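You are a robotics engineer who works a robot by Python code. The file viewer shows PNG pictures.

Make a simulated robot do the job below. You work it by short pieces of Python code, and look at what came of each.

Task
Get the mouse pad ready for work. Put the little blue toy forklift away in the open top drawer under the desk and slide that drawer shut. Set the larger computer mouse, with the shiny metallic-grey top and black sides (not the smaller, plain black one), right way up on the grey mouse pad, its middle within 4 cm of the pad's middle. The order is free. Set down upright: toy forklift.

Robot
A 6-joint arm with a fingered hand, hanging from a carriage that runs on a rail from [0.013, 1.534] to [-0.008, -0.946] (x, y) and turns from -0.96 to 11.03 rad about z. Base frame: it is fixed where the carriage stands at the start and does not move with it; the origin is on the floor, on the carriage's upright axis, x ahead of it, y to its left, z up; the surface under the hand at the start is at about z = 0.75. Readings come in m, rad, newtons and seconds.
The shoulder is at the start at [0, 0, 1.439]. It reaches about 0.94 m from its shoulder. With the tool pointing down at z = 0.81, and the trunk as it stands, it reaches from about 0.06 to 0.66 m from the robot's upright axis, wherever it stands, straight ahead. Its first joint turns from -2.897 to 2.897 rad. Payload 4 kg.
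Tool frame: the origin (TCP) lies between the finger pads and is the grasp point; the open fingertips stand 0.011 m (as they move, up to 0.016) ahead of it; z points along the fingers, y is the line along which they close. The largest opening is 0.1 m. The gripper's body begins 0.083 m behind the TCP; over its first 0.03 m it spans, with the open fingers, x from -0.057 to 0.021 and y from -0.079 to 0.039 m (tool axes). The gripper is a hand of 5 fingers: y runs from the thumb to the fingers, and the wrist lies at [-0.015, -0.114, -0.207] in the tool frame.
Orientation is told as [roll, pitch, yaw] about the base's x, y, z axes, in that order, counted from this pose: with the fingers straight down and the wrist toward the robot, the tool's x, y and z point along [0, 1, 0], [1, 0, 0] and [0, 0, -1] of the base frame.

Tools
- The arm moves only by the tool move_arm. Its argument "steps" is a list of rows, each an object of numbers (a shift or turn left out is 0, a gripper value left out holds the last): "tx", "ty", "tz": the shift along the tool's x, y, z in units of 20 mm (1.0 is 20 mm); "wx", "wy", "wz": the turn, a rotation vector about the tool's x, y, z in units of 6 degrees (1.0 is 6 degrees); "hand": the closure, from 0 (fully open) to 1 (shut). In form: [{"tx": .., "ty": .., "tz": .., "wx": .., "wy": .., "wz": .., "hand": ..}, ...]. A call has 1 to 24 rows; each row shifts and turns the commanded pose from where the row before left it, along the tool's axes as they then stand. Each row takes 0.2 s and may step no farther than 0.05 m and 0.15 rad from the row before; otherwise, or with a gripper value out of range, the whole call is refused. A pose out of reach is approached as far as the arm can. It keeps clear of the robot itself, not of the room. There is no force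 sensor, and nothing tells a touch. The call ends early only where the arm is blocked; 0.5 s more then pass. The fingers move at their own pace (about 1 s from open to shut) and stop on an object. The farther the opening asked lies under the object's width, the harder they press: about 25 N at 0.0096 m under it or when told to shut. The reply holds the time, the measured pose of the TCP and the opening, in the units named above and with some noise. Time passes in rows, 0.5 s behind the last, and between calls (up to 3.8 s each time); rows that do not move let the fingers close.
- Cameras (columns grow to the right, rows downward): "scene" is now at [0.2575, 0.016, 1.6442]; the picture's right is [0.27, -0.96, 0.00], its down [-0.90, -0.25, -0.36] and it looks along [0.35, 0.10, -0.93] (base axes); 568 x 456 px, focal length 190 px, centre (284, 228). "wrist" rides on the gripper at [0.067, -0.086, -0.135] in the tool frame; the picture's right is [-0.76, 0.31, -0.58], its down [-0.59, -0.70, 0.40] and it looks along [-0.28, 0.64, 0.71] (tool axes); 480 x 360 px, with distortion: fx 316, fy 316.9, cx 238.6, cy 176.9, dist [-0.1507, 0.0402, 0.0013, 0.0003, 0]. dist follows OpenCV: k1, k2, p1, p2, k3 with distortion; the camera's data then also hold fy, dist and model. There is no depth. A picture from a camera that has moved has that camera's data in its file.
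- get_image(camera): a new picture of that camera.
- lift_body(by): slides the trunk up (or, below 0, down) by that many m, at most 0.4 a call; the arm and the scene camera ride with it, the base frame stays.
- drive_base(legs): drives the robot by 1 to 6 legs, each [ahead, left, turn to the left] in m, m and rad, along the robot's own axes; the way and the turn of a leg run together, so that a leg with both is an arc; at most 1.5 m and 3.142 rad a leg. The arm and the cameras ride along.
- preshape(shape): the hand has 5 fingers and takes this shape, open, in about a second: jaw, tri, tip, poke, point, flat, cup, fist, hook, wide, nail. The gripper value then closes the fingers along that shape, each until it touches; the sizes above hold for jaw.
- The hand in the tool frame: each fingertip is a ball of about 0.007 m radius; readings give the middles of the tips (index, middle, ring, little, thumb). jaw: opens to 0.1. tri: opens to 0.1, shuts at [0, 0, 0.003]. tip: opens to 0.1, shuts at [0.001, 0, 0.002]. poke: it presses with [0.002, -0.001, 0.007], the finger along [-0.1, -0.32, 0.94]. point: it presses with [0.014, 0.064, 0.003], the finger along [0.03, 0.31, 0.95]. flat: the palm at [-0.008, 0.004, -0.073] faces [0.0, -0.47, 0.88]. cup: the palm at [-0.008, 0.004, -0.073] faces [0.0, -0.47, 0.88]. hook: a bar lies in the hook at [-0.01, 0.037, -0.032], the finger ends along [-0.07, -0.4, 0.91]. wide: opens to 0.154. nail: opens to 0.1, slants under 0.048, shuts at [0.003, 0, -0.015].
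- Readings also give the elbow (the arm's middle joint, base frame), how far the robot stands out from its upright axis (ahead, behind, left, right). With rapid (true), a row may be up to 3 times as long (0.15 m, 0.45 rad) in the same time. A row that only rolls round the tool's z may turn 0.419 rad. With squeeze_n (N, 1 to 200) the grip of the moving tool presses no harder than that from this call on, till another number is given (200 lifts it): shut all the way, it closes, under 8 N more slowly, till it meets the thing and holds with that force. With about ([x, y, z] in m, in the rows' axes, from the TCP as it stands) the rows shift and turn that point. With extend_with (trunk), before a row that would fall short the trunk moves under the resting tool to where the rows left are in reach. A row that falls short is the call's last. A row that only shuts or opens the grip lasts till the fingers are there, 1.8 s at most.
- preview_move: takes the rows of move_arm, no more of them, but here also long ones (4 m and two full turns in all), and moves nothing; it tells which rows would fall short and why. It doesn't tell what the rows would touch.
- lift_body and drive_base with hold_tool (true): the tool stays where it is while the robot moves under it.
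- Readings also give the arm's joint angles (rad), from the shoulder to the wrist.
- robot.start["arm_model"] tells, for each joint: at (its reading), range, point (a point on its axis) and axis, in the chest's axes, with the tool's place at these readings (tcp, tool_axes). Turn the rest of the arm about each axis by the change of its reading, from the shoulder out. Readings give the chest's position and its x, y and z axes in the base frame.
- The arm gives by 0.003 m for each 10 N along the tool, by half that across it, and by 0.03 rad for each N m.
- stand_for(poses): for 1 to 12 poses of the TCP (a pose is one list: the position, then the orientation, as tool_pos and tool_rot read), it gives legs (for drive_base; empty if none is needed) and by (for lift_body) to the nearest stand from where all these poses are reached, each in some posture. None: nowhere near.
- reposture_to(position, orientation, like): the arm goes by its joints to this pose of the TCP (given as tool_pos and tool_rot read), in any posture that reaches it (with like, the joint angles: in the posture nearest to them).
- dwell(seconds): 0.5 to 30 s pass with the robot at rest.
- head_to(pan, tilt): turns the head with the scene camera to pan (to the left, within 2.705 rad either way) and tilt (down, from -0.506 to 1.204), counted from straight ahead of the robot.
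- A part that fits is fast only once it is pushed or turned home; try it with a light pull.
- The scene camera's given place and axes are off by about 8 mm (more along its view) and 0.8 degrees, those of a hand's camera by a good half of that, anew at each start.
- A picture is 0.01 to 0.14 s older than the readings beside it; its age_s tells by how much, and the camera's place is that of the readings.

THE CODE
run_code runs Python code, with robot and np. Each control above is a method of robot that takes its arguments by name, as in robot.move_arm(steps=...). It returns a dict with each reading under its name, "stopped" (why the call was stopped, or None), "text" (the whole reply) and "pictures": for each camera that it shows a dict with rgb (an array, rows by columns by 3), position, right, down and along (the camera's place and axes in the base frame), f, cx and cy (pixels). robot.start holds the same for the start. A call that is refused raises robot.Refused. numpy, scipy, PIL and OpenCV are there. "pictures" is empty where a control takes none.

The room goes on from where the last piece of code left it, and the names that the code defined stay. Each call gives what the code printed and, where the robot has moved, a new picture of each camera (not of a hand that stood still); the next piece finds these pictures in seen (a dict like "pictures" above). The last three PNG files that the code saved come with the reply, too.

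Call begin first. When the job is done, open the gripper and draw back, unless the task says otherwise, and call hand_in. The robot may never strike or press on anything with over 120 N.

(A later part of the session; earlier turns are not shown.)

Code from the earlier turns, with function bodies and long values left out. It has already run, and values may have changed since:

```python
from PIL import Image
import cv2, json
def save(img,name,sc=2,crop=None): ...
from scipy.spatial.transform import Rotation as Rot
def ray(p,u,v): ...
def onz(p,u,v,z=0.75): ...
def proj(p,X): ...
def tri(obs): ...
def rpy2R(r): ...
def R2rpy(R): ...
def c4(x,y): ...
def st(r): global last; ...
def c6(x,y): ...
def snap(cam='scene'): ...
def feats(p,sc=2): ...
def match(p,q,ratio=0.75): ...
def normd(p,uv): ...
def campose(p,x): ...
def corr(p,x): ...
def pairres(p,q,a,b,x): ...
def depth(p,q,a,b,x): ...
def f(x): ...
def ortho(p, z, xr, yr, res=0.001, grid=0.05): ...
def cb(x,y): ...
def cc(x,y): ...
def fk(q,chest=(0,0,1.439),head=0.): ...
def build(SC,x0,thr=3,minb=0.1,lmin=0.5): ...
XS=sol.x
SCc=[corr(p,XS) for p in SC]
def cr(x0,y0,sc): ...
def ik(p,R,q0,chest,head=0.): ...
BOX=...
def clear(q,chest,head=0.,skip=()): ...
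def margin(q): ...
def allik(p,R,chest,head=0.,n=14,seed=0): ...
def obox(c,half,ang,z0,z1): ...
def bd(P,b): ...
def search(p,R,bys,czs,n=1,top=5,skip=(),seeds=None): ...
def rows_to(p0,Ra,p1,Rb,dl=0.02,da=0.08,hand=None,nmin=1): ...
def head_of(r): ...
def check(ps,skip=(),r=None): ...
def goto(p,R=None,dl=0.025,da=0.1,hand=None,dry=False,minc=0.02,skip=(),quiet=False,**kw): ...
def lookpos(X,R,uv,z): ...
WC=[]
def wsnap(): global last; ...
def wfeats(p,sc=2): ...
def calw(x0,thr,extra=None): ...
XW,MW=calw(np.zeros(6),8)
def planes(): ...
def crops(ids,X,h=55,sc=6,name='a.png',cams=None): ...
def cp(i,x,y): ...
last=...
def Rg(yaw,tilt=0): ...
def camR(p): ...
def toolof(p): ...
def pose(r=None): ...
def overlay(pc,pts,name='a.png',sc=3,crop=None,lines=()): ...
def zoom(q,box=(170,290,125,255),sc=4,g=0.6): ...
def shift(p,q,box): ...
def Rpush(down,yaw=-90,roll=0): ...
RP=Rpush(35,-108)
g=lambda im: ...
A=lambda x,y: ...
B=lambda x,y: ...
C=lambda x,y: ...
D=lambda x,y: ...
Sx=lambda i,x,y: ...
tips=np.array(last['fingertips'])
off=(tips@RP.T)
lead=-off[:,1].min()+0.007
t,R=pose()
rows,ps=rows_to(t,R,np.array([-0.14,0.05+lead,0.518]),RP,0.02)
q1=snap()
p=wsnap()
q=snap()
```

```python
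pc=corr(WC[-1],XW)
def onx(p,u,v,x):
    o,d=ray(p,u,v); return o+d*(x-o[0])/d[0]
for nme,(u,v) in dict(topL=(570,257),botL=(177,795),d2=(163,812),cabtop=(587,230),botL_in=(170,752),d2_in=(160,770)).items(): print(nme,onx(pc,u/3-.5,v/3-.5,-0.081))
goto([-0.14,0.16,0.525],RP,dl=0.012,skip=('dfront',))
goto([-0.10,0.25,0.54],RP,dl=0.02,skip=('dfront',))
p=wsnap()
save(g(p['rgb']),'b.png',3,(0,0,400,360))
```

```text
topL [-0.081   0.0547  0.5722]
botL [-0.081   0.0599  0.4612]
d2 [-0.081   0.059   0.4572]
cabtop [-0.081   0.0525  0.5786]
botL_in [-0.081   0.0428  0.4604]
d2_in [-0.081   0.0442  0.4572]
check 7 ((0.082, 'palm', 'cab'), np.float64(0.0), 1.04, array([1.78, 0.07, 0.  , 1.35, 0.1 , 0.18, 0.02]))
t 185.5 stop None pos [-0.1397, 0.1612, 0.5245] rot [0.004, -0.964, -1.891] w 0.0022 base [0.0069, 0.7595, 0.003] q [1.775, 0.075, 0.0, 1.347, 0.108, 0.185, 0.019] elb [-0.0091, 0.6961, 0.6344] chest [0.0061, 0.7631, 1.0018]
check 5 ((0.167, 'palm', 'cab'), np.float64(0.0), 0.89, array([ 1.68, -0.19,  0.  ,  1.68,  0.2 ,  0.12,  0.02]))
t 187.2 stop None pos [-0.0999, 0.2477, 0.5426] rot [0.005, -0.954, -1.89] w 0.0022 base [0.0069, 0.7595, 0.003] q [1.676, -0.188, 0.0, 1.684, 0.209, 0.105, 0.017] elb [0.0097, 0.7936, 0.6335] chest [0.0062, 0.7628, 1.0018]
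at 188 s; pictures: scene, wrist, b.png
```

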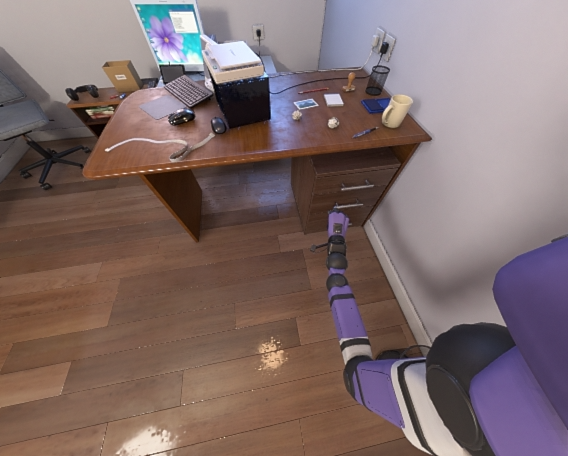

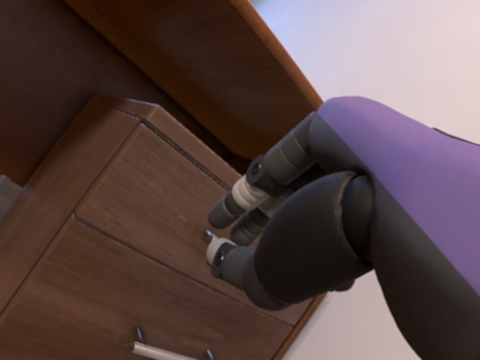

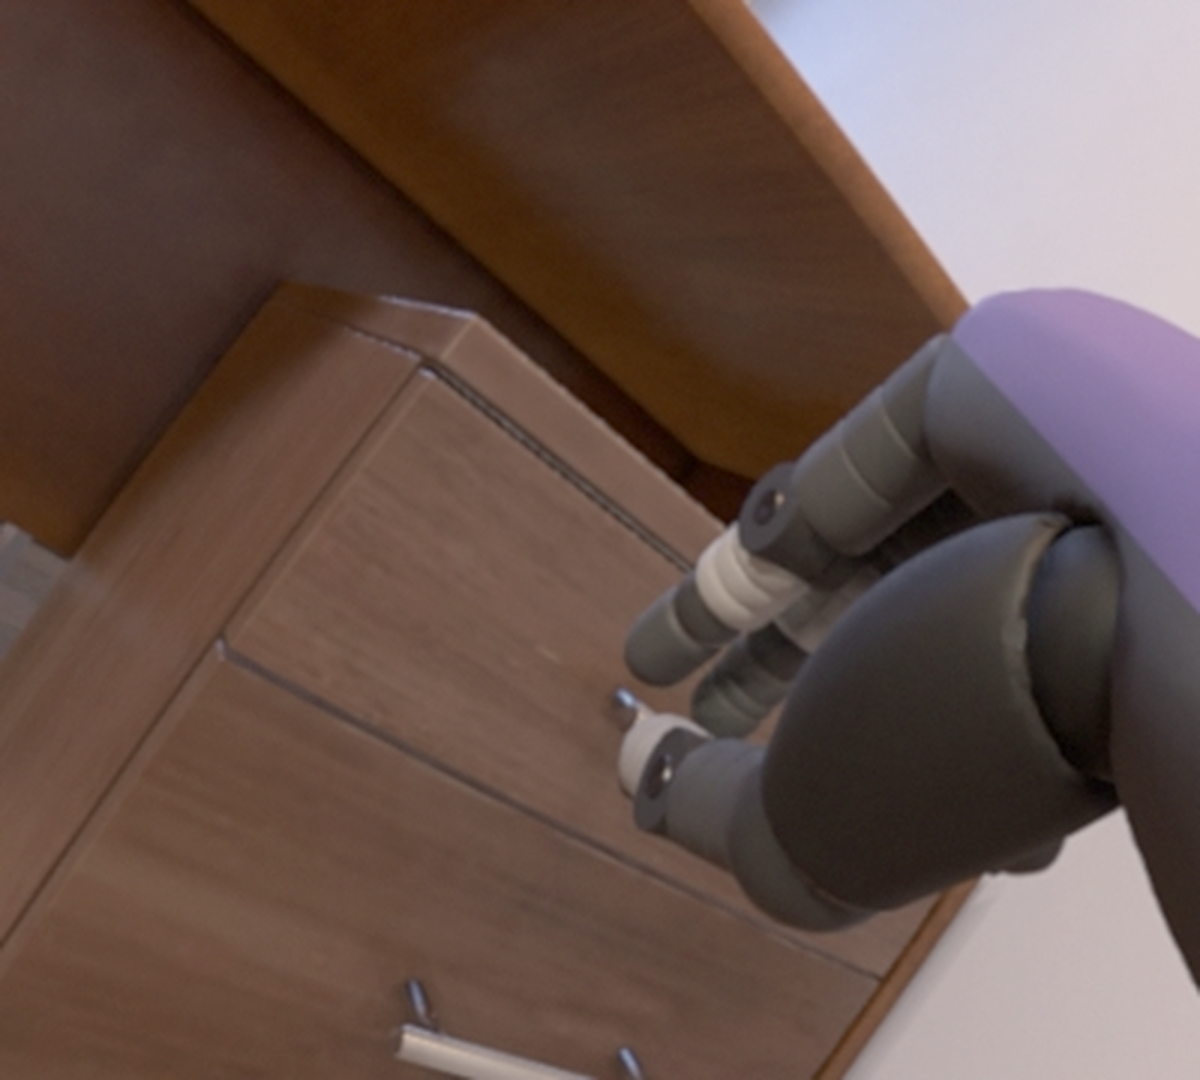

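```python
BOX['dfront']=((-0.5,0.03,0.1),(-0.08,0.105,0.578))
goto([-0.12,0.30,0.54],RP)
r=st(robot.lift_body(by=0.4)); r=st(robot.lift_body(by=0.12))
GM=np.array([0.479,-0.232,0.768]);PM=np.array([0.585,-0.369,0.771])
for nme,P,yaw in (('pick',GM,-65),('place',PM,-65),('place',PM,-55)):
    print(nme,yaw)
    for o in search(P,Rg(yaw),np.arange(-0.3,0.31,0.05),np.arange(1.3,1.57,0.02),top=6,skip=('desk',)): print('  ',o)
```

```text
check 3 ((0.213, 'palm', 'dfront'), np.float64(0.0), 0.79, array([ 1.83, -0.31,  0.  ,  1.78,  0.05,  0.14,  0.01]))
t 188.9 stop None pos [-0.1193, 0.3005, 0.54] rot [0.003, -0.963, -1.883] w 0.0022 base [0.0069, 0.7595, 0.003] q [1.843, -0.312, 0.0, 1.777, 0.031, 0.145, 0.005] elb [0.0266, 0.8384, 0.6395] chest [0.0061, 0.7629, 1.0018]
t 194.2 stop None pos [-0.1182, 0.299, 0.9389] rot [0.003, -0.963, -1.883] w 0.0022 base [0.0069, 0.7595, 0.003] q [1.84, -0.312, 0.0, 1.777, 0.035, 0.143, 0.005] elb [0.0282, 0.8394, 1.0373] chest [0.0056, 0.7627, 1.4009]
t 196.2 stop None pos [-0.118, 0.299, 1.0604] rot [0.003, -0.963, -1.883] w 0.0022 base [0.0069, 0.7595, 0.003] q [1.84, -0.312, 0.0, 1.782, 0.035, 0.14, 0.005] elb [0.0271, 0.8398, 1.1521] chest [0.0064, 0.7613, 1.5191]
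pick -65
   ((0.057, 'fore', 'printer'), 0.23, np.float64(0.05), np.float64(1.5), array([ 0.34,  0.59,  0.  ,  0.26,  0.47, -0.33,  0.52]))
   ((0.053, 'fore', 'printer'), 0.32, np.float64(0.1), np.float64(1.48), array([ 0.45,  0.59,  0.  ,  0.35,  0.43, -0.38,  0.41]))
   ((0.048, 'fore', 'printer'), 0.4, np.float64(0.2), np.float64(1.42), array([ 0.63,  0.67,  0.  ,  0.44,  0.34, -0.5 ,  0.25]))
   ((0.047, 'fore', 'printer'), 0.4, np.float64(0.25), np.float64(1.38), array([ 0.71,  0.75,  0.  ,  0.43,  0.3 , -0.56,  0.19]))
   ((0.046, 'fore', 'printer'), 0.28, np.float64(-0.1), np.float64(1.52), array([-0.03,  0.51,  0.  ,  0.32,  0.66, -0.44,  0.76]))
   ((0.043, 'fore', 'printer'), 0.49, np.float64(-0.0), np.float64(1.5), array([ 0.22,  0.45,  0.  ,  0.53,  0.57, -0.48,  0.52]))
place -65
   ((0.07, 'fore', 'printer'), 0.39, np.float64(-0.15), np.float64(1.4), array([ 0.14,  0.71,  0.  ,  0.43,  0.67, -0.63,  0.45]))
   ((0.07, 'fore', 'printer'), 0.34, np.float64(-0.0), np.float64(1.34), array([ 0.41,  0.85,  0.  ,  0.38,  0.52, -0.64,  0.29]))
   ((0.062, 'fore', 'printer'), 0.47, np.float64(-0.1), np.float64(1.38), array([ 0.23,  0.71,  0.  ,  0.5 ,  0.64, -0.66,  0.36]))
   ((0.062, 'fore', 'printer'), 0.33, np.float64(0.05), np.float64(1.3), array([ 0.49,  0.92,  0.  ,  0.37,  0.48, -0.68,  0.22]))
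   ((0.061, 'fore', 'printer'), 0.39, np.float64(-0.3), np.float64(1.4), array([-0.17,  0.7 ,  0.  ,  0.42,  0.87, -0.71,  0.58]))
   ((0.061, 'fore', 'printer'), 0.46, np.float64(-0.2), np.float64(1.4), array([ 0.03,  0.67,  0.  ,  0.5 ,  0.76, -0.68,  0.46]))
place -55
   ((0.068, 'fore', 'printer'), 0.32, np.float64(-0.25), np.float64(1.44), array([-0.02,  0.67,  0.  ,  0.35,  0.62, -0.53,  0.53]))
   ((0.075, 'fore', 'printer'), 0.25, np.float64(-0.2), np.float64(1.44), array([ 0.08,  0.71,  0.  ,  0.29,  0.55, -0.48,  0.49]))
   ((0.061, 'fore', 'printer'), 0.37, np.float64(-0.0), np.float64(1.36), array([ 0.46,  0.8 ,  0.  ,  0.41,  0.35, -0.59,  0.21]))
   ((0.059, 'fore', 'printer'), 0.46, np.float64(-0.15), np.float64(1.42), array([ 0.18,  0.64,  0.  ,  0.5 ,  0.53, -0.58,  0.36]))
   ((0.071, 'fore', 'printer'), 0.22, np.float64(-0.3), np.float64(1.44), array([-0.13,  0.71,  0.  ,  0.26,  0.66, -0.53,  0.61]))
   ((0.054, 'fore', 'printer'), 0.52, np.float64(-0.1), np.float64(1.4), array([ 0.28,  0.65,  0.  ,  0.55,  0.48, -0.61,  0.28]))
at 196 s; pictures: scene, wrist
```

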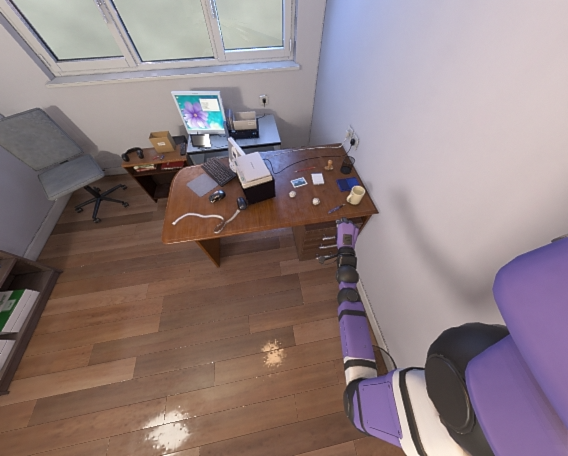

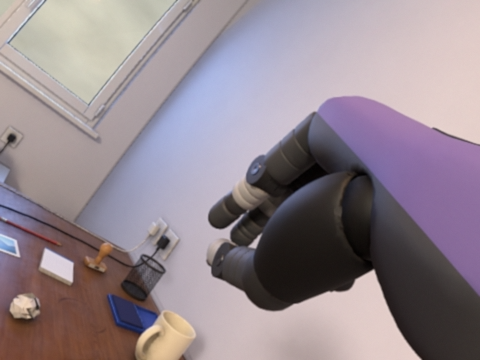

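```python
def drive_check(dy=0,dz=0):
    q=np.array(last['joint angles']);c=np.array(last['chest position'])
    return min(clear(q,c+f*np.array([0.0085*dy,dy,dz]),head_of(last))[0] for f in np.linspace(0,1,25))
goto([0.10,0.33,0.98],Rg(-100))
goto([0.35,0.40,0.96],Rg(-75))
goto([0.49,0.44,0.94],Rg(-65))
r=st(robot.preshape(shape='jaw'))
dy=0.1-last['robot x, y, heading'][1];c=drive_check(dy);print(c);assert c[0]>0.05
r=st(robot.drive_base(legs=[[0,dy,0]]))
r=st(robot.head_to(pan=-0.9,tilt=1.2))
p=wsnap();print(toolof(p)[0],len(WC)-1)
```

```text
check 10 ((0.384, 'palm', 'desk'), np.float64(0.0), 0.48, array([ 1.07, -0.01,  0.  ,  1.85,  0.99, -1.1 , -0.37]))
t 198.7 stop None pos [0.1007, 0.3295, 0.9799] rot [-0.003, 0.004, -1.751] w 0.0022 base [0.007, 0.7595, 0.003] q [1.063, -0.007, 0.0, 1.84, 1.007, -1.105, -0.377] elb [0.0217, 0.7284, 1.1492] chest [0.0064, 0.7613, 1.5191]
check 11 ((0.385, 'palm', 'desk'), np.float64(0.0), 0.42, array([ 0.54,  0.14,  0.  ,  1.59,  0.94, -1.03, -0.21]))
t 201.4 stop None pos [0.3499, 0.3999, 0.9596] rot [0.001, -0.003, -1.312] w 0.0022 base [0.0069, 0.7595, 0.002] q [0.539, 0.145, 0.0, 1.581, 0.939, -1.026, -0.208] elb [0.0844, 0.7134, 1.1583] chest [0.0065, 0.7613, 1.5191]
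check 6 ((0.413, 'palm', 'desk'), np.float64(0.0), 0.55, array([ 0.37,  0.37,  0.  ,  1.2 ,  0.75, -0.92,  0.01]))
t 203.0 stop None pos [0.4912, 0.4419, 0.9399] rot [0.002, 0.003, -1.134] w 0.0022 base [0.007, 0.7595, 0.002] q [0.372, 0.365, 0.0, 1.204, 0.75, -0.927, 0.007] elb [0.1617, 0.6997, 1.1865] chest [0.0063, 0.7613, 1.5191]
t 203.9 stop None pos [0.4915, 0.4414, 0.94] rot [0.004, 0.003, -1.134] w 0.0989 base [0.0069, 0.7595, 0.003] q [0.374, 0.363, 0.0, 1.206, 0.747, -0.927, 0.01] elb [0.1617, 0.6997, 1.1865] chest [0.0064, 0.7613, 1.5191]
(0.121, 'palm', 'printer')
t 207.6 stop None pos [0.4845, -0.2091, 0.9402] rot [0.003, 0.003, -1.128] w 0.0994 base [0.0029, 0.1109, -0.003] q [0.374, 0.363, 0.0, 1.206, 0.747, -0.927, 0.009] elb [0.1565, 0.0509, 1.1836] chest [0.0006, 0.1112, 1.5202]
t 209.2 stop None pos [0.4845, -0.2096, 0.9403] rot [0.003, 0.003, -1.128] w 0.0994 base [0.0029, 0.1105, -0.003] q [0.374, 0.363, 0.0, 1.206, 0.747, -0.927, 0.009] elb [0.1565, 0.0509, 1.1836] chest [0.0006, 0.1108, 1.5202]
[ 0.4846 -0.2098  0.9397] 35
at 210 s; pictures: scene, wrist
```

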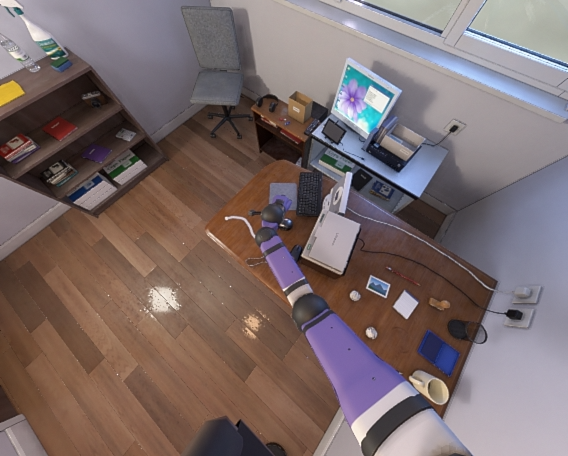

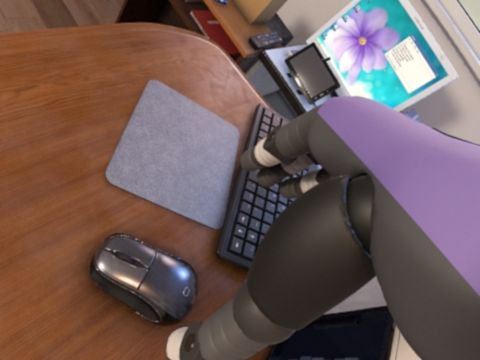

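```python
goto([0.455,-0.15,0.85],Rg(-65)); wsnap()
goto([0.475,-0.232,0.85],Rg(-65)); wsnap()
WCc=[corr(p,XW) for p in WC]
crops([35,36,37],np.array([0.479,-0.232,0.768]),h=85,sc=3)
```

```text
check 5 ((0.082, 'wr2', 'printer'), np.float64(0.0), 0.74, array([ 0.28,  0.26,  0.  ,  1.06,  0.66, -0.74,  0.26]))
t 211.9 stop None pos [0.4565, -0.1486, 0.8501] rot [0.003, 0.003, -1.128] w 0.0994 base [0.0029, 0.1106, -0.003] q [0.279, 0.253, 0.0, 1.073, 0.656, -0.747, 0.257] elb [0.1245, 0.0747, 1.1701] chest [0.0006, 0.1109, 1.5202]
check 4 ((0.083, 'wr2', 'printer'), np.float64(0.0), 0.75, array([ 0.46,  0.44,  0.  ,  0.79,  0.48, -0.63,  0.26]))
t 213.6 stop None pos [0.4746, -0.2322, 0.8506] rot [-0.005, 0.002, -1.138] w 0.0994 base [0.0029, 0.1106, -0.003] q [0.454, 0.435, 0.0, 0.801, 0.497, -0.646, 0.258] elb [0.1696, 0.023, 1.2003] chest [0.0005, 0.1109, 1.5202]
at 214 s; pictures: scene, wrist, a.png
```

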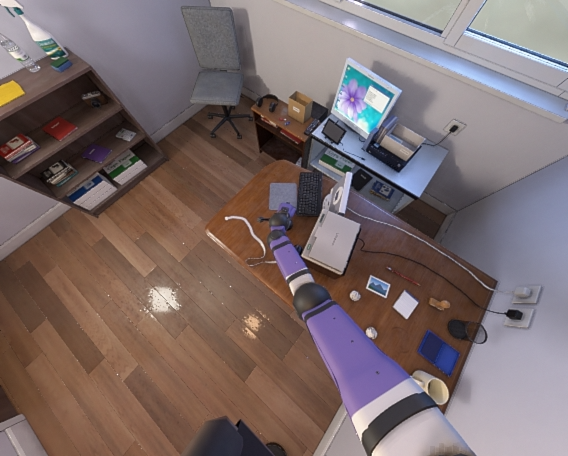

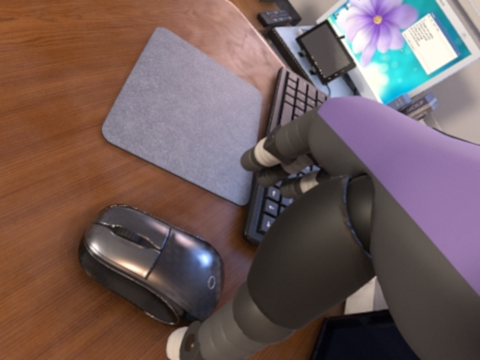

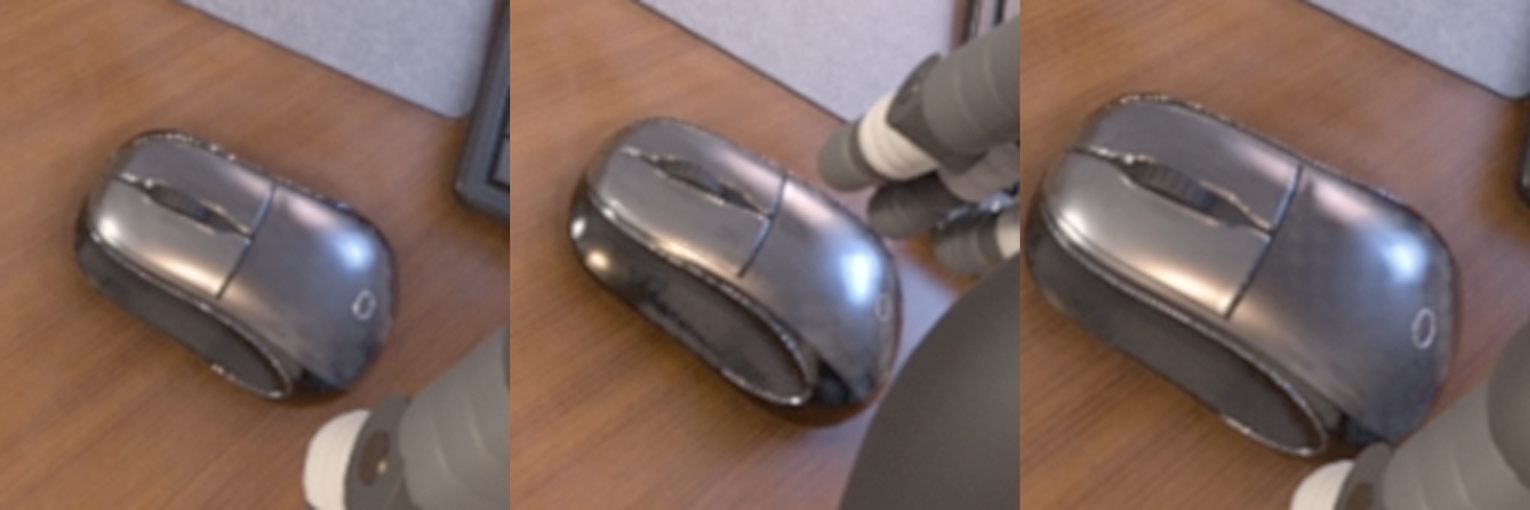

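```python
MP={}
for nme,o in dict(logo=[(35,364,305),(36,882,307),(37,1423,329)],cross=[(35,251,237),(36,772,219),(37,1272,232)],seamL=[(35,218,297),(36,741,275),(37,1227,316)],seamR=[(35,276,183),(36,787,172),(37,1302,165)],nose=[(35,110,172),(36,618,150),(37,1066,149)],ovalend=[(35,290,385),(36,810,388),(37,1324,440)]).items():
    MP[nme],e=tri([cp(*a) for a in o]);print(nme,MP[nme],e)
ax=MP['nose']-MP['logo'];ang=np.arctan2(ax[1],ax[0]);print(np.degrees(ang),np.degrees(np.arctan2(*(MP['seamL']-MP['seamR'])[1::-1]))-90)
Rm=Rot.from_euler('z',ang).as_matrix();Om=MP['cross']*[1,1,0]
for nme in MP: print(nme,(MP[nme]-Om)@Rm)
for nme,a in dict(L35=(35,195,355),L36=(36,695,350),L37=(37,1180,393),R35=(35,275,177),R37=(37,1305,157),nose37=(37,1040,190),nose35=(35,98,170),tail35=(35,385,340),tail37=(37,1445,385)).items():
    print(nme,[((onz(*cp(*a),z)-Om)@Rm).round(4).tolist() for z in (0.749,0.76,0.77)])
```

```text
logo [ 0.4465 -0.2459  0.7834] [0.0004, 0.0008, 0.0009]
cross [ 0.4862 -0.2264  0.7854] [0.0002, 0.0004, 0.0006]
seamL [ 0.4774 -0.2079  0.7832] [0.0003, 0.0009, 0.0009]
seamR [ 0.4953 -0.2442  0.7828] [0.0006, 0.001, 0.0013]
nose [ 0.5264 -0.2039  0.7719] [0.0014, 0.0004, 0.0015]
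ovalend [ 0.4403 -0.2145  0.7729] [0.0005, 0.0006, 0.0008]
27.728891753368174 26.367181951801456
logo [-0.0442  0.0012  0.7834]
cross [0.     0.     0.7854]
seamL [0.0008 0.0205 0.7832]
seamR [-0.0001 -0.02    0.7828]
nose [0.0461 0.0012 0.7719]
ovalend [-0.035   0.0319  0.7729]
L35 [[-0.0092, 0.0314, 0.749], [-0.0064, 0.0336, 0.76], [-0.0039, 0.0356, 0.77]]
L36 [[-0.0067, 0.0276, 0.749], [-0.0028, 0.034, 0.76], [0.0007, 0.0398, 0.77]]
L37 [[-0.0067, 0.0322, 0.749], [-0.0039, 0.0345, 0.76], [-0.0013, 0.0366, 0.77]]
R35 [[-0.0074, -0.036, 0.749], [-0.0047, -0.0315, 0.76], [-0.0022, -0.0275, 0.77]]
R37 [[-0.01, -0.0385, 0.749], [-0.007, -0.0329, 0.76], [-0.0043, -0.0277, 0.77]]
nose37 [[0.0455, 0.0062, 0.749], [0.0459, 0.0097, 0.76], [0.0462, 0.0129, 0.77]]
nose35 [[0.0479, -0.0062, 0.749], [0.0487, -0.0027, 0.76], [0.0495, 0.0005, 0.77]]
tail35 [[-0.0709, -0.0028, 0.749], [-0.0661, 0.0006, 0.76], [-0.0616, 0.0036, 0.77]]
tail37 [[-0.074, -0.0007, 0.749], [-0.068, 0.0032, 0.76], [-0.0625, 0.0067, 0.77]]
at 214 s; pictures: none, as the robot has not moved
```

```python
r=st(robot.preshape(shape='tri'))
r=st(robot.move_arm(steps=[dict(hand=0.05)]))
GM=np.array([0.479,-0.2277,0.766]);RM=Rg(-63.5)
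for cz in (1.47,1.476,1.482):
    q,e=ik(GM,RM,last['joint angles'],(0.0005,0.1109,cz),head_of(last));print(cz,q.round(2),e,clear(q,(0.0005,0.1109,cz),head_of(last)))
goto(GM+[0,0,0.08],RM)
r=st(robot.lift_body(by=-0.044))
p=wsnap();print(toolof(p)[0],R2rpy(toolof(p)[1]))
print(goto(GM,RM,dry=True))
overlay(corr(p,XW),list(MP.values()),sc=3,crop=(60,120,340,360))
```

```text
t 215.0 stop None pos [0.4745, -0.2321, 0.8506] rot [-0.005, 0.002, -1.138] w 0.0994 base [0.0029, 0.1106, -0.003] q [0.454, 0.433, 0.0, 0.801, 0.499, -0.646, 0.258] elb [0.1722, 0.0278, 1.1991] chest [0.0006, 0.1109, 1.5202]
t 216.0 stop None pos [0.4746, -0.2321, 0.8506] rot [-0.005, 0.002, -1.138] w 0.0954 base [0.0029, 0.1106, -0.003] q [0.454, 0.433, 0.0, 0.801, 0.499, -0.646, 0.258] elb [0.1678, 0.0268, 1.1974] chest [0.0006, 0.1109, 1.5202]
1.47 [ 0.46  0.54  0.    0.48  0.41 -0.45  0.35] 1.181595557443356e-07 [(0.045, 'fore', 'printer'), (0.052, 'wr', 'printer')]
1.476 [ 0.47  0.59  0.    0.37  0.4  -0.39  0.38] 2.3431621871121483e-07 [(0.049, 'fore', 'printer'), (0.054, 'wr', 'printer')]
1.482 [ 0.47  0.66  0.    0.21  0.38 -0.3   0.42] 0.001700191226139933 [(0.056, 'fore', 'printer'), (0.059, 'wr', 'printer')]
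check 1 ((0.086, 'wr2', 'printer'), np.float64(0.0), 0.73, array([ 0.46,  0.44,  0.  ,  0.77,  0.46, -0.62,  0.27]))
t 216.8 stop None pos [0.4817, -0.2284, 0.8472] rot [-0.003, -0.007, -1.104] w 0.0951 base [0.0029, 0.1105, -0.003] q [0.45, 0.443, 0.0, 0.768, 0.471, -0.613, 0.26] elb [0.1751, 0.0258, 1.2025] chest [0.0006, 0.1108, 1.5202]
t 218.0 stop None pos [0.4799, -0.2275, 0.8036] rot [-0.003, -0.007, -1.104] w 0.0951 base [0.0029, 0.1106, -0.003] q [0.45, 0.443, 0.0, 0.766, 0.469, -0.611, 0.26] elb [0.1695, 0.027, 1.1575] chest [0.0001, 0.1108, 1.4764]
[ 0.4804 -0.2274  0.8025] [-0.0017 -0.009  -1.1039]
check 2 ((0.05, 'fore', 'printer'), np.float64(0.0), 0.32, array([ 0.47,  0.6 ,  0.  ,  0.36,  0.4 , -0.38,  0.38]))
((0.05, 'fore', 'printer'), np.float64(0.0), 0.32, array([ 0.47,  0.6 ,  0.  ,  0.36,  0.4 , -0.38,  0.38]))
at 218 s; pictures: scene, wrist, a.png
```

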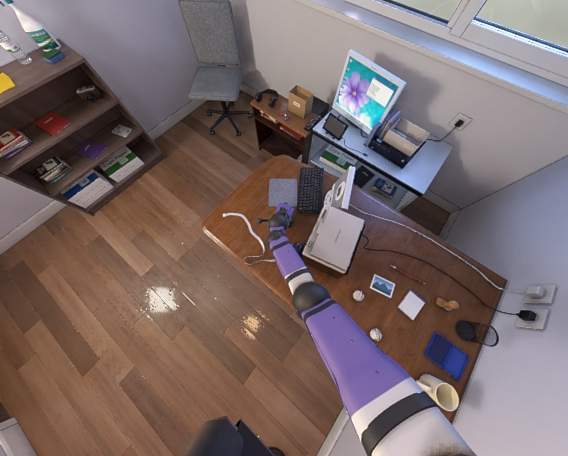

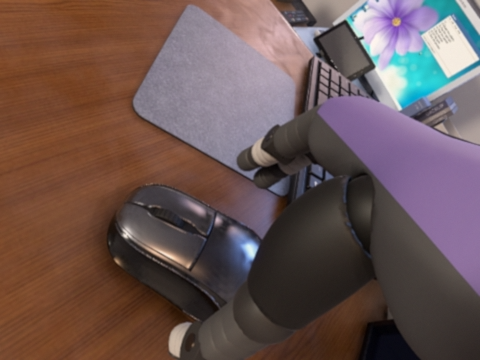

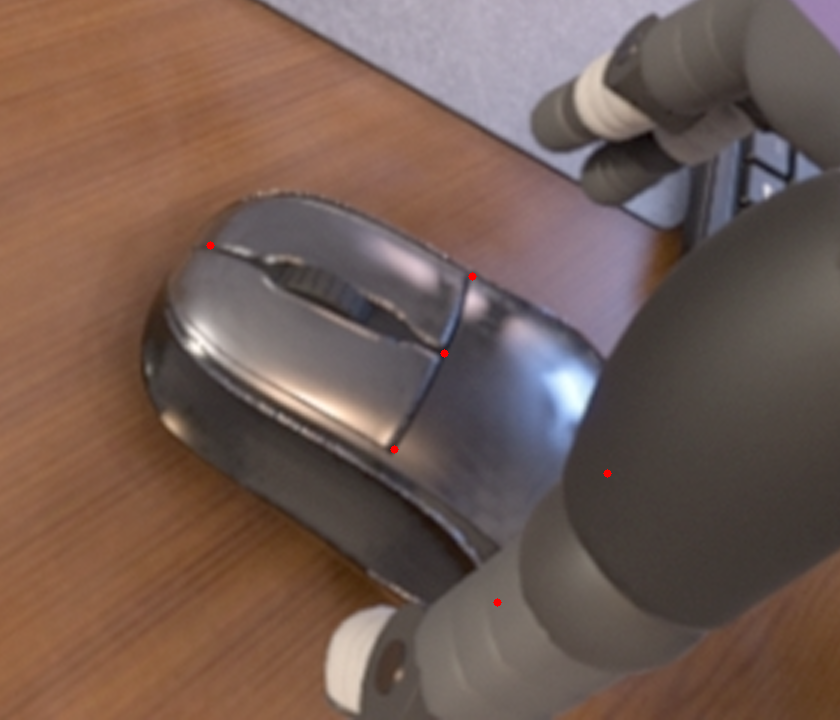

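```python
GM[2]=0.764
goto(GM,RM,dl=0.006)
p0=wsnap();print(toolof(p0)[0],R2rpy(toolof(p0)[1]))
assert abs(toolof(p0)[0][2]-GM[2])<0.003
r=st(robot.move_arm(steps=[dict(hand=0.18),dict(hand=0.28)],squeeze_n=12))
r=st(robot.move_arm(steps=[dict(hand=1.0),dict(),dict()],squeeze_n=12))
PG2=wsnap();print(toolof(PG2)[0],R2rpy(toolof(PG2)[1]),last['fingertips'],last['gripper_width'])
Image.fromarray(np.hstack([zoom(q,(110,360,90,340),3,0.7) for q in (p0,PG2)])).save('a.png')
```

```text
check 7 ((0.049, 'fore', 'printer'), np.float64(0.0), 0.25, array([ 0.47,  0.63,  0.  ,  0.29,  0.39, -0.34,  0.4 ]))
t 220.3 stop None pos [0.4798, -0.228, 0.7648] rot [0.002, 0.005, -1.111] w 0.0951 base [0.0029, 0.1106, -0.003] q [0.464, 0.597, 0.0, 0.349, 0.398, -0.379, 0.391] elb [0.2123, 0.0037, 1.189] chest [0.0001, 0.1108, 1.4764]
[ 0.4788 -0.2268  0.7634] [ 0.0033  0.0036 -1.1112]
t 222.7 stop None pos [0.4799, -0.2279, 0.7648] rot [0.002, 0.005, -1.111] w 0.0704 base [0.0029, 0.1106, -0.003] q [0.464, 0.597, 0.0, 0.351, 0.398, -0.379, 0.391] elb [0.2123, 0.0037, 1.189] chest [0.0001, 0.1108, 1.4764]
t 224.1 stop None pos [0.4795, -0.2278, 0.765] rot [0.004, 0.005, -1.111] w 0.0594 base [0.0029, 0.1105, -0.003] q [0.464, 0.597, 0.0, 0.353, 0.396, -0.382, 0.389] elb [0.2123, 0.0037, 1.189] chest [0.0002, 0.1107, 1.4764]
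[ 0.4793 -0.2282  0.7651] [ 0.0024  0.0024 -1.112 ] [[0.0093, 0.0336, 0.0033], [-0.0086, 0.0361, 0.0046], [-0.0236, -0.0203, -0.0527], [-0.0318, -0.0177, -0.0612], [0.0003, -0.0405, 0.0025]] 0.0571
at 225 s; pictures: scene, wrist, a.png
```

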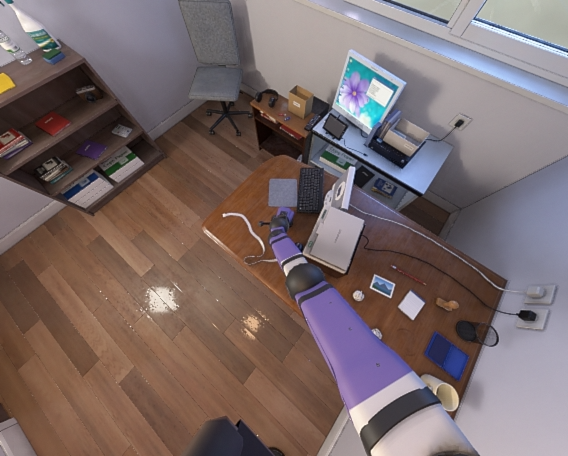

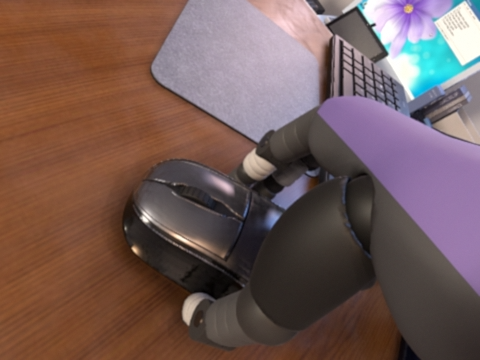

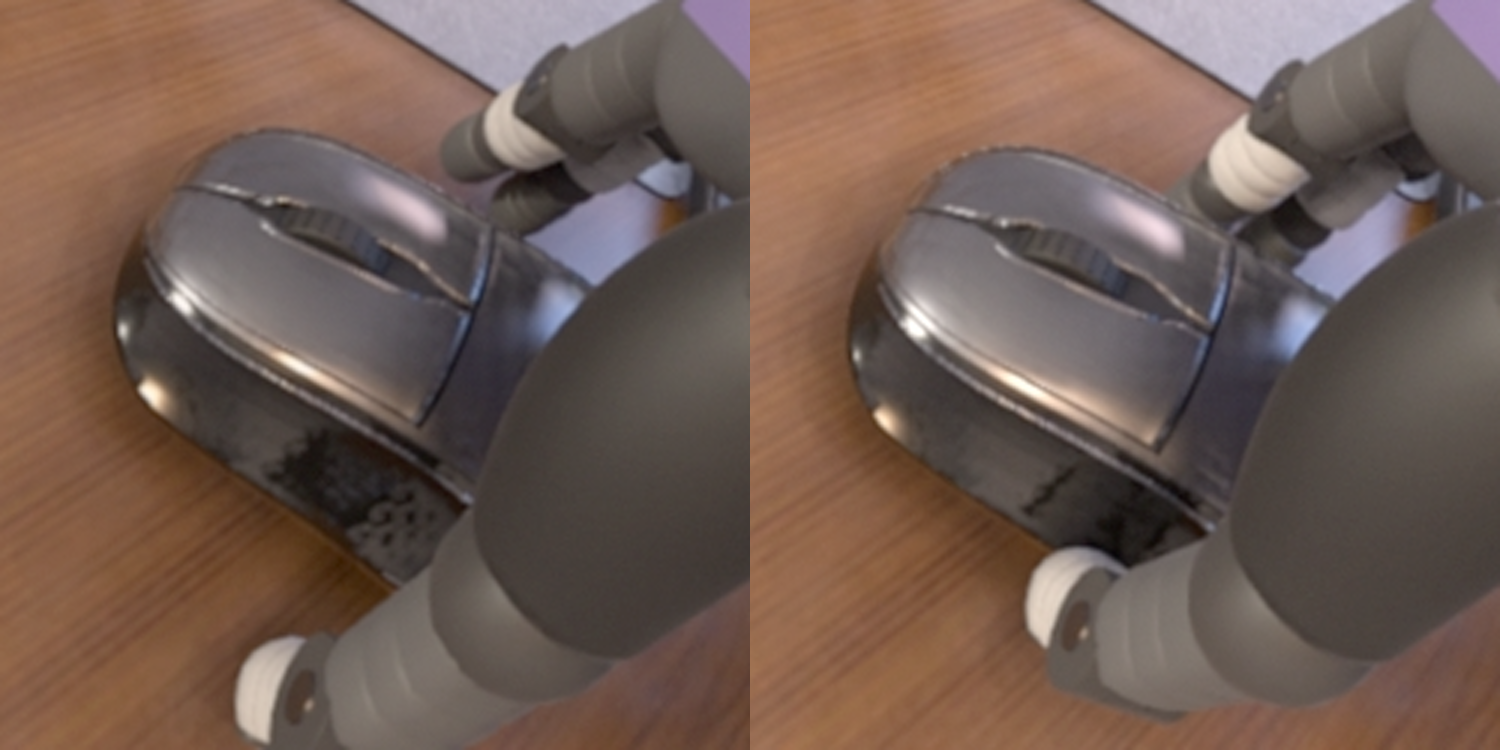

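```python
goto(GM+[0,0,0.025],RM,dl=0.005)
p=wsnap();robot.dwell(seconds=1.5);p2=wsnap();print(last['gripper_width'],last['fingertips'])
Image.fromarray(np.hstack([zoom(q,(130,340,100,300),2.5,0.7) for q in (PG2,p,p2)])).save('a.png')
```

```text
check 5 ((0.049, 'fore', 'printer'), np.float64(0.0), 0.4, array([ 0.46,  0.48,  0.  ,  0.66,  0.44, -0.55,  0.3 ]))
t 226.0 stop None pos [0.4785, -0.227, 0.7886] rot [0.002, 0.005, -1.111] w 0.0569 base [0.0029, 0.1106, -0.003] q [0.457, 0.475, 0.0, 0.667, 0.442, -0.559, 0.305] elb [0.183, 0.0209, 1.1654] chest [0.0, 0.1108, 1.4764]
0.0569 [[0.0093, 0.0336, 0.0033], [-0.0086, 0.0361, 0.0046], [-0.0225, -0.0193, -0.0558], [-0.0322, -0.017, -0.0631], [0.0013, -0.0405, 0.0035]]
at 228 s; pictures: scene, wrist, a.png
```

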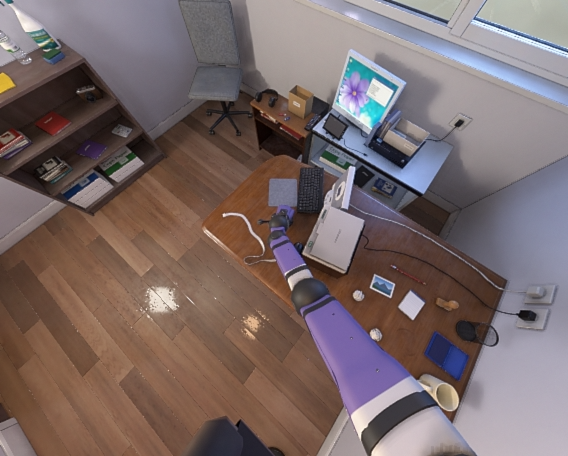

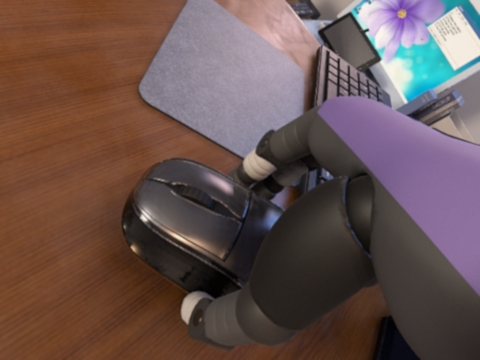

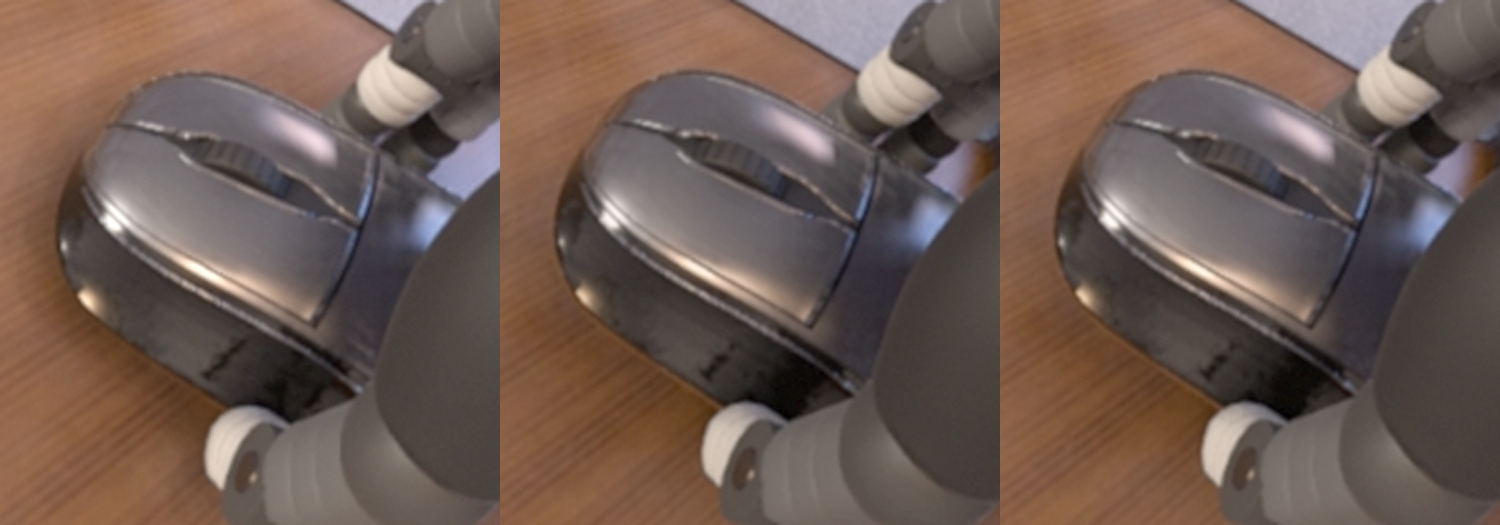

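```python
RPm=Rg(-55)
goto(GM+[0.01,0.01,0.06],RM,dl=0.01)
goto([0.587,-0.158,0.865],RPm,dl=0.012)
c=drive_check(-0.21);print(c);assert c[0]>0.06
r=st(robot.drive_base(legs=[[0,-0.21,0]]))
c=drive_check(0,-0.065);print(c);assert c[0]>0.045
r=st(robot.lift_body(by=-0.065))
p=wsnap();print(toolof(p)[0],R2rpy(toolof(p)[1]),last['gripper_width'])
Image.fromarray(np.hstack([zoom(q,(130,340,100,300),2.5,0.7) for q in (PG2,p)]+[cv2.resize(ortho(corr(WC[35],XW),0.751,(0.46,0.71),(-0.5,-0.25),res=0.0005,grid=0.02),(525,525))])).save('a.png')
```

```text
check 4 ((0.057, 'fore', 'printer'), np.float64(0.0), 0.69, array([ 0.42,  0.43,  0.  ,  0.87,  0.52, -0.7 ,  0.23]))
t 229.7 stop None pos [0.4877, -0.2167, 0.8223] rot [-0.006, 0.003, -1.104] w 0.0569 base [0.0029, 0.1105, -0.003] q [0.415, 0.424, 0.0, 0.871, 0.527, -0.7, 0.22] elb [0.1737, 0.035, 1.1533] chest [0.0001, 0.1107, 1.4764]
check 11 ((0.082, 'fore', 'printer'), np.float64(0.0), 0.64, array([ 0.27,  0.61,  0.  ,  0.68,  0.52, -0.7 ,  0.23]))
t 232.4 stop None pos [0.5884, -0.1574, 0.8668] rot [0.003, 0.0, -0.957] w 0.0205 base [0.0029, 0.1106, -0.003] q [0.272, 0.602, 0.0, 0.707, 0.52, -0.707, 0.22] elb [0.2316, 0.0421, 1.1888] chest [0.0001, 0.1108, 1.4764]
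(0.12, 'fore', 'printer')
t 234.9 stop None pos [0.5856, -0.366, 0.8664] rot [0.003, 0.0, -0.956] w 0.0 base [0.0005, -0.1002, 0.002] q [0.272, 0.602, 0.0, 0.707, 0.52, -0.709, 0.22] elb [0.2296, -0.1644, 1.189] chest [-0.0004, -0.0979, 1.4753]
(0.062, 'fore', 'printer')
t 236.4 stop None pos [0.5857, -0.3669, 0.8012] rot [0.003, 0.0, -0.956] w 0.0 base [0.0005, -0.1004, 0.002] q [0.272, 0.602, 0.0, 0.707, 0.52, -0.709, 0.22] elb [0.2304, -0.1631, 1.126] chest [-0.0012, -0.0999, 1.412]
[ 0.5869 -0.366   0.801 ] [ 0.0033 -0.0009 -0.9553] 0.0
at 237 s; pictures: scene, wrist, a.png
```

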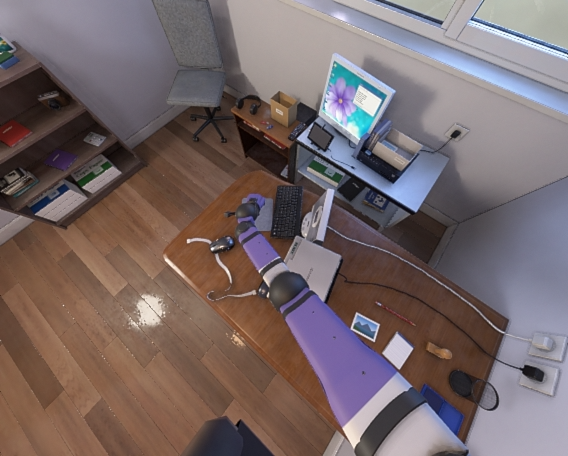

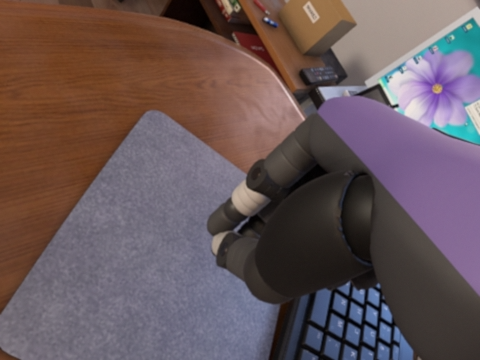

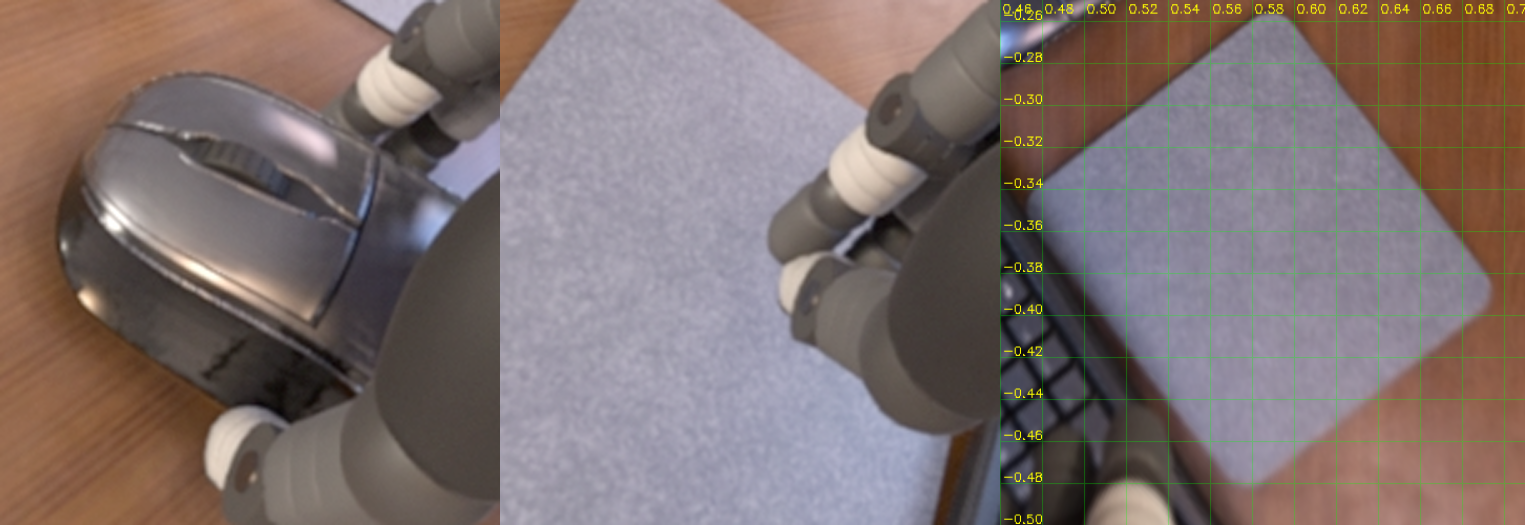

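```python
r=st(robot.lift_body(by=0.11))
r=st(robot.move_arm(steps=[dict(hand=0.0)]))
q=snap();qc=corr(q,XS)
Image.fromarray(np.hstack([ortho(x,0.755,(0.25,0.85),(-0.55,0.1)) for x in (SCc[4],qc)])).save('a.png')
c=drive_check(0.21);print(c);assert c[0]>0.06
r=st(robot.drive_base(legs=[[0,0.21,0]]))
goto([0.58,-0.10,0.93],Rg(-55));wsnap();print(len(WC)-1)
```

```text
t 238.8 stop None pos [0.586, -0.3663, 0.9097] rot [0.003, 0.0, -0.956] w 0.0 base [0.0005, -0.1004, 0.002] q [0.272, 0.6, 0.0, 0.712, 0.522, -0.71, 0.218] elb [0.2313, -0.1652, 1.2344] chest [-0.0005, -0.0986, 1.5199]
t 239.9 stop None pos [0.5858, -0.3662, 0.9097] rot [0.003, 0.0, -0.956] w 0.0995 base [0.0005, -0.1004, 0.002] q [0.272, 0.6, 0.0, 0.712, 0.522, -0.712, 0.218] elb [0.2313, -0.1652, 1.2344] chest [-0.0005, -0.0985, 1.52]
(0.16, 'fore', 'printer')
t 241.8 stop None pos [0.5873, -0.1564, 0.9109] rot [0.003, 0.0, -0.956] w 0.099 base [0.0002, 0.1063, -0.004] q [0.272, 0.6, 0.0, 0.714, 0.522, -0.712, 0.218] elb [0.2336, 0.0475, 1.2357] chest [0.0006, 0.1111, 1.5202]
check 3 ((0.196, 'fore', 'printer'), np.float64(0.0), 0.76, array([ 0.15,  0.51,  0.  ,  0.94,  0.7 , -0.83,  0.14]))
t 243.6 stop None pos [0.5806, -0.1006, 0.93] rot [0.003, 0.001, -0.964] w 0.099 base [0.0003, 0.112, 0.0] q [0.15, 0.508, 0.0, 0.937, 0.703, -0.833, 0.141] elb [0.2124, 0.0792, 1.2148] chest [0.001, 0.1108, 1.5191]
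44
at 244 s; pictures: scene, wrist, a.png
```

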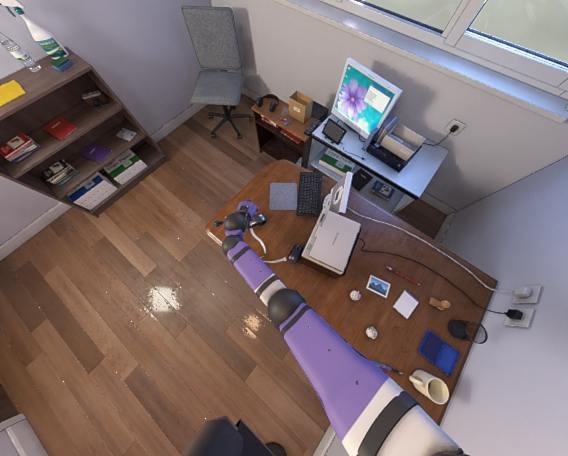

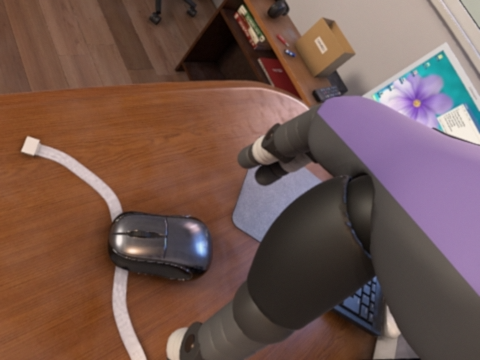

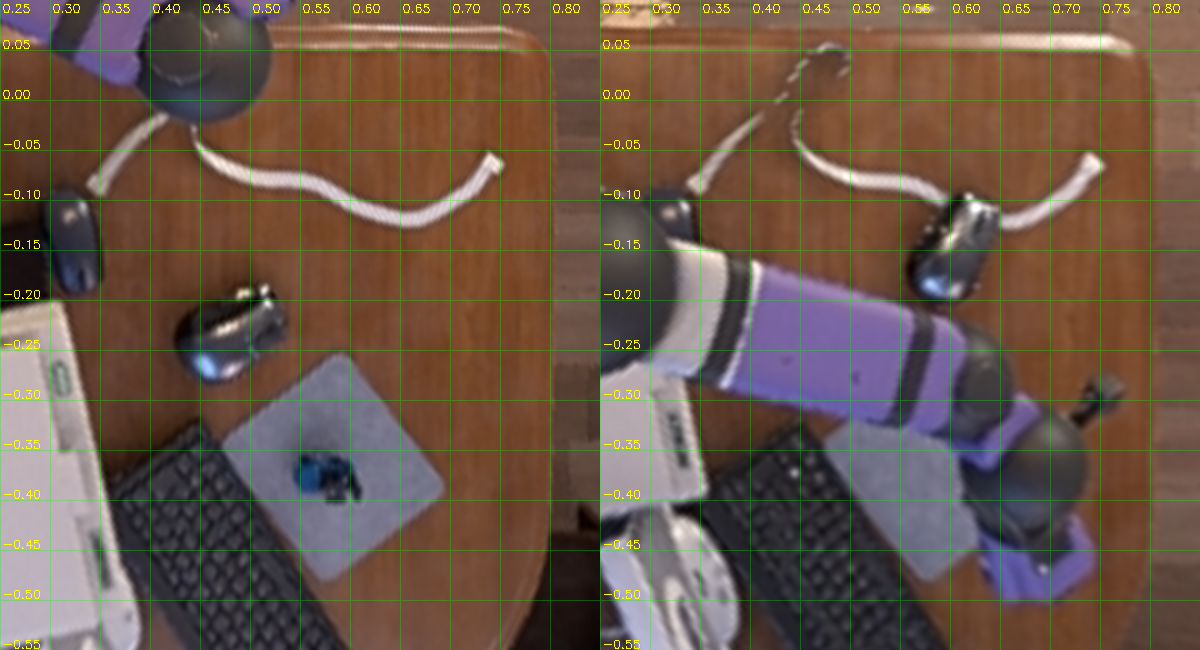

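```python
goto([0.535,-0.085,0.85],Rg(-40));wsnap()
goto([0.585,-0.145,0.86],Rg(-28));wsnap()
WCc=[corr(p,XW) for p in WC]
crops([44,45,46],np.array([0.603,-0.148,0.768]),h=85,sc=3)
Image.fromarray(np.hstack([ortho(WCc[i],0.752,(0.5,0.72),(-0.25,-0.03),res=0.00044,grid=0.02) for i in (44,45,46)])).save('b.png')
```

```text
check 4 ((0.129, 'fore', 'printer'), np.float64(0.0), 0.86, array([ 0.24,  0.33,  0.  ,  0.97,  0.35, -0.67,  0.15]))
t 245.3 stop None pos [0.5326, -0.0854, 0.8506] rot [-0.008, 0.002, -0.693] w 0.099 base [0.0003, 0.112, 0.0] q [0.236, 0.325, 0.0, 0.979, 0.356, -0.681, 0.141] elb [0.1489, 0.0766, 1.1832] chest [0.001, 0.1109, 1.5191]
check 4 ((0.121, 'fore', 'printer'), np.float64(0.0), 0.55, array([ 0.42,  0.58,  0.  ,  0.58,  0.05, -0.52,  0.03]))
t 247.1 stop None pos [0.5836, -0.1441, 0.8602] rot [0.001, 0.002, -0.491] w 0.099 base [0.0003, 0.112, 0.0] q [0.417, 0.579, 0.0, 0.59, 0.047, -0.527, 0.035] elb [0.215, 0.0161, 1.2301] chest [0.0009, 0.111, 1.519]
at 248 s; pictures: scene, wrist, a.png, b.png
```

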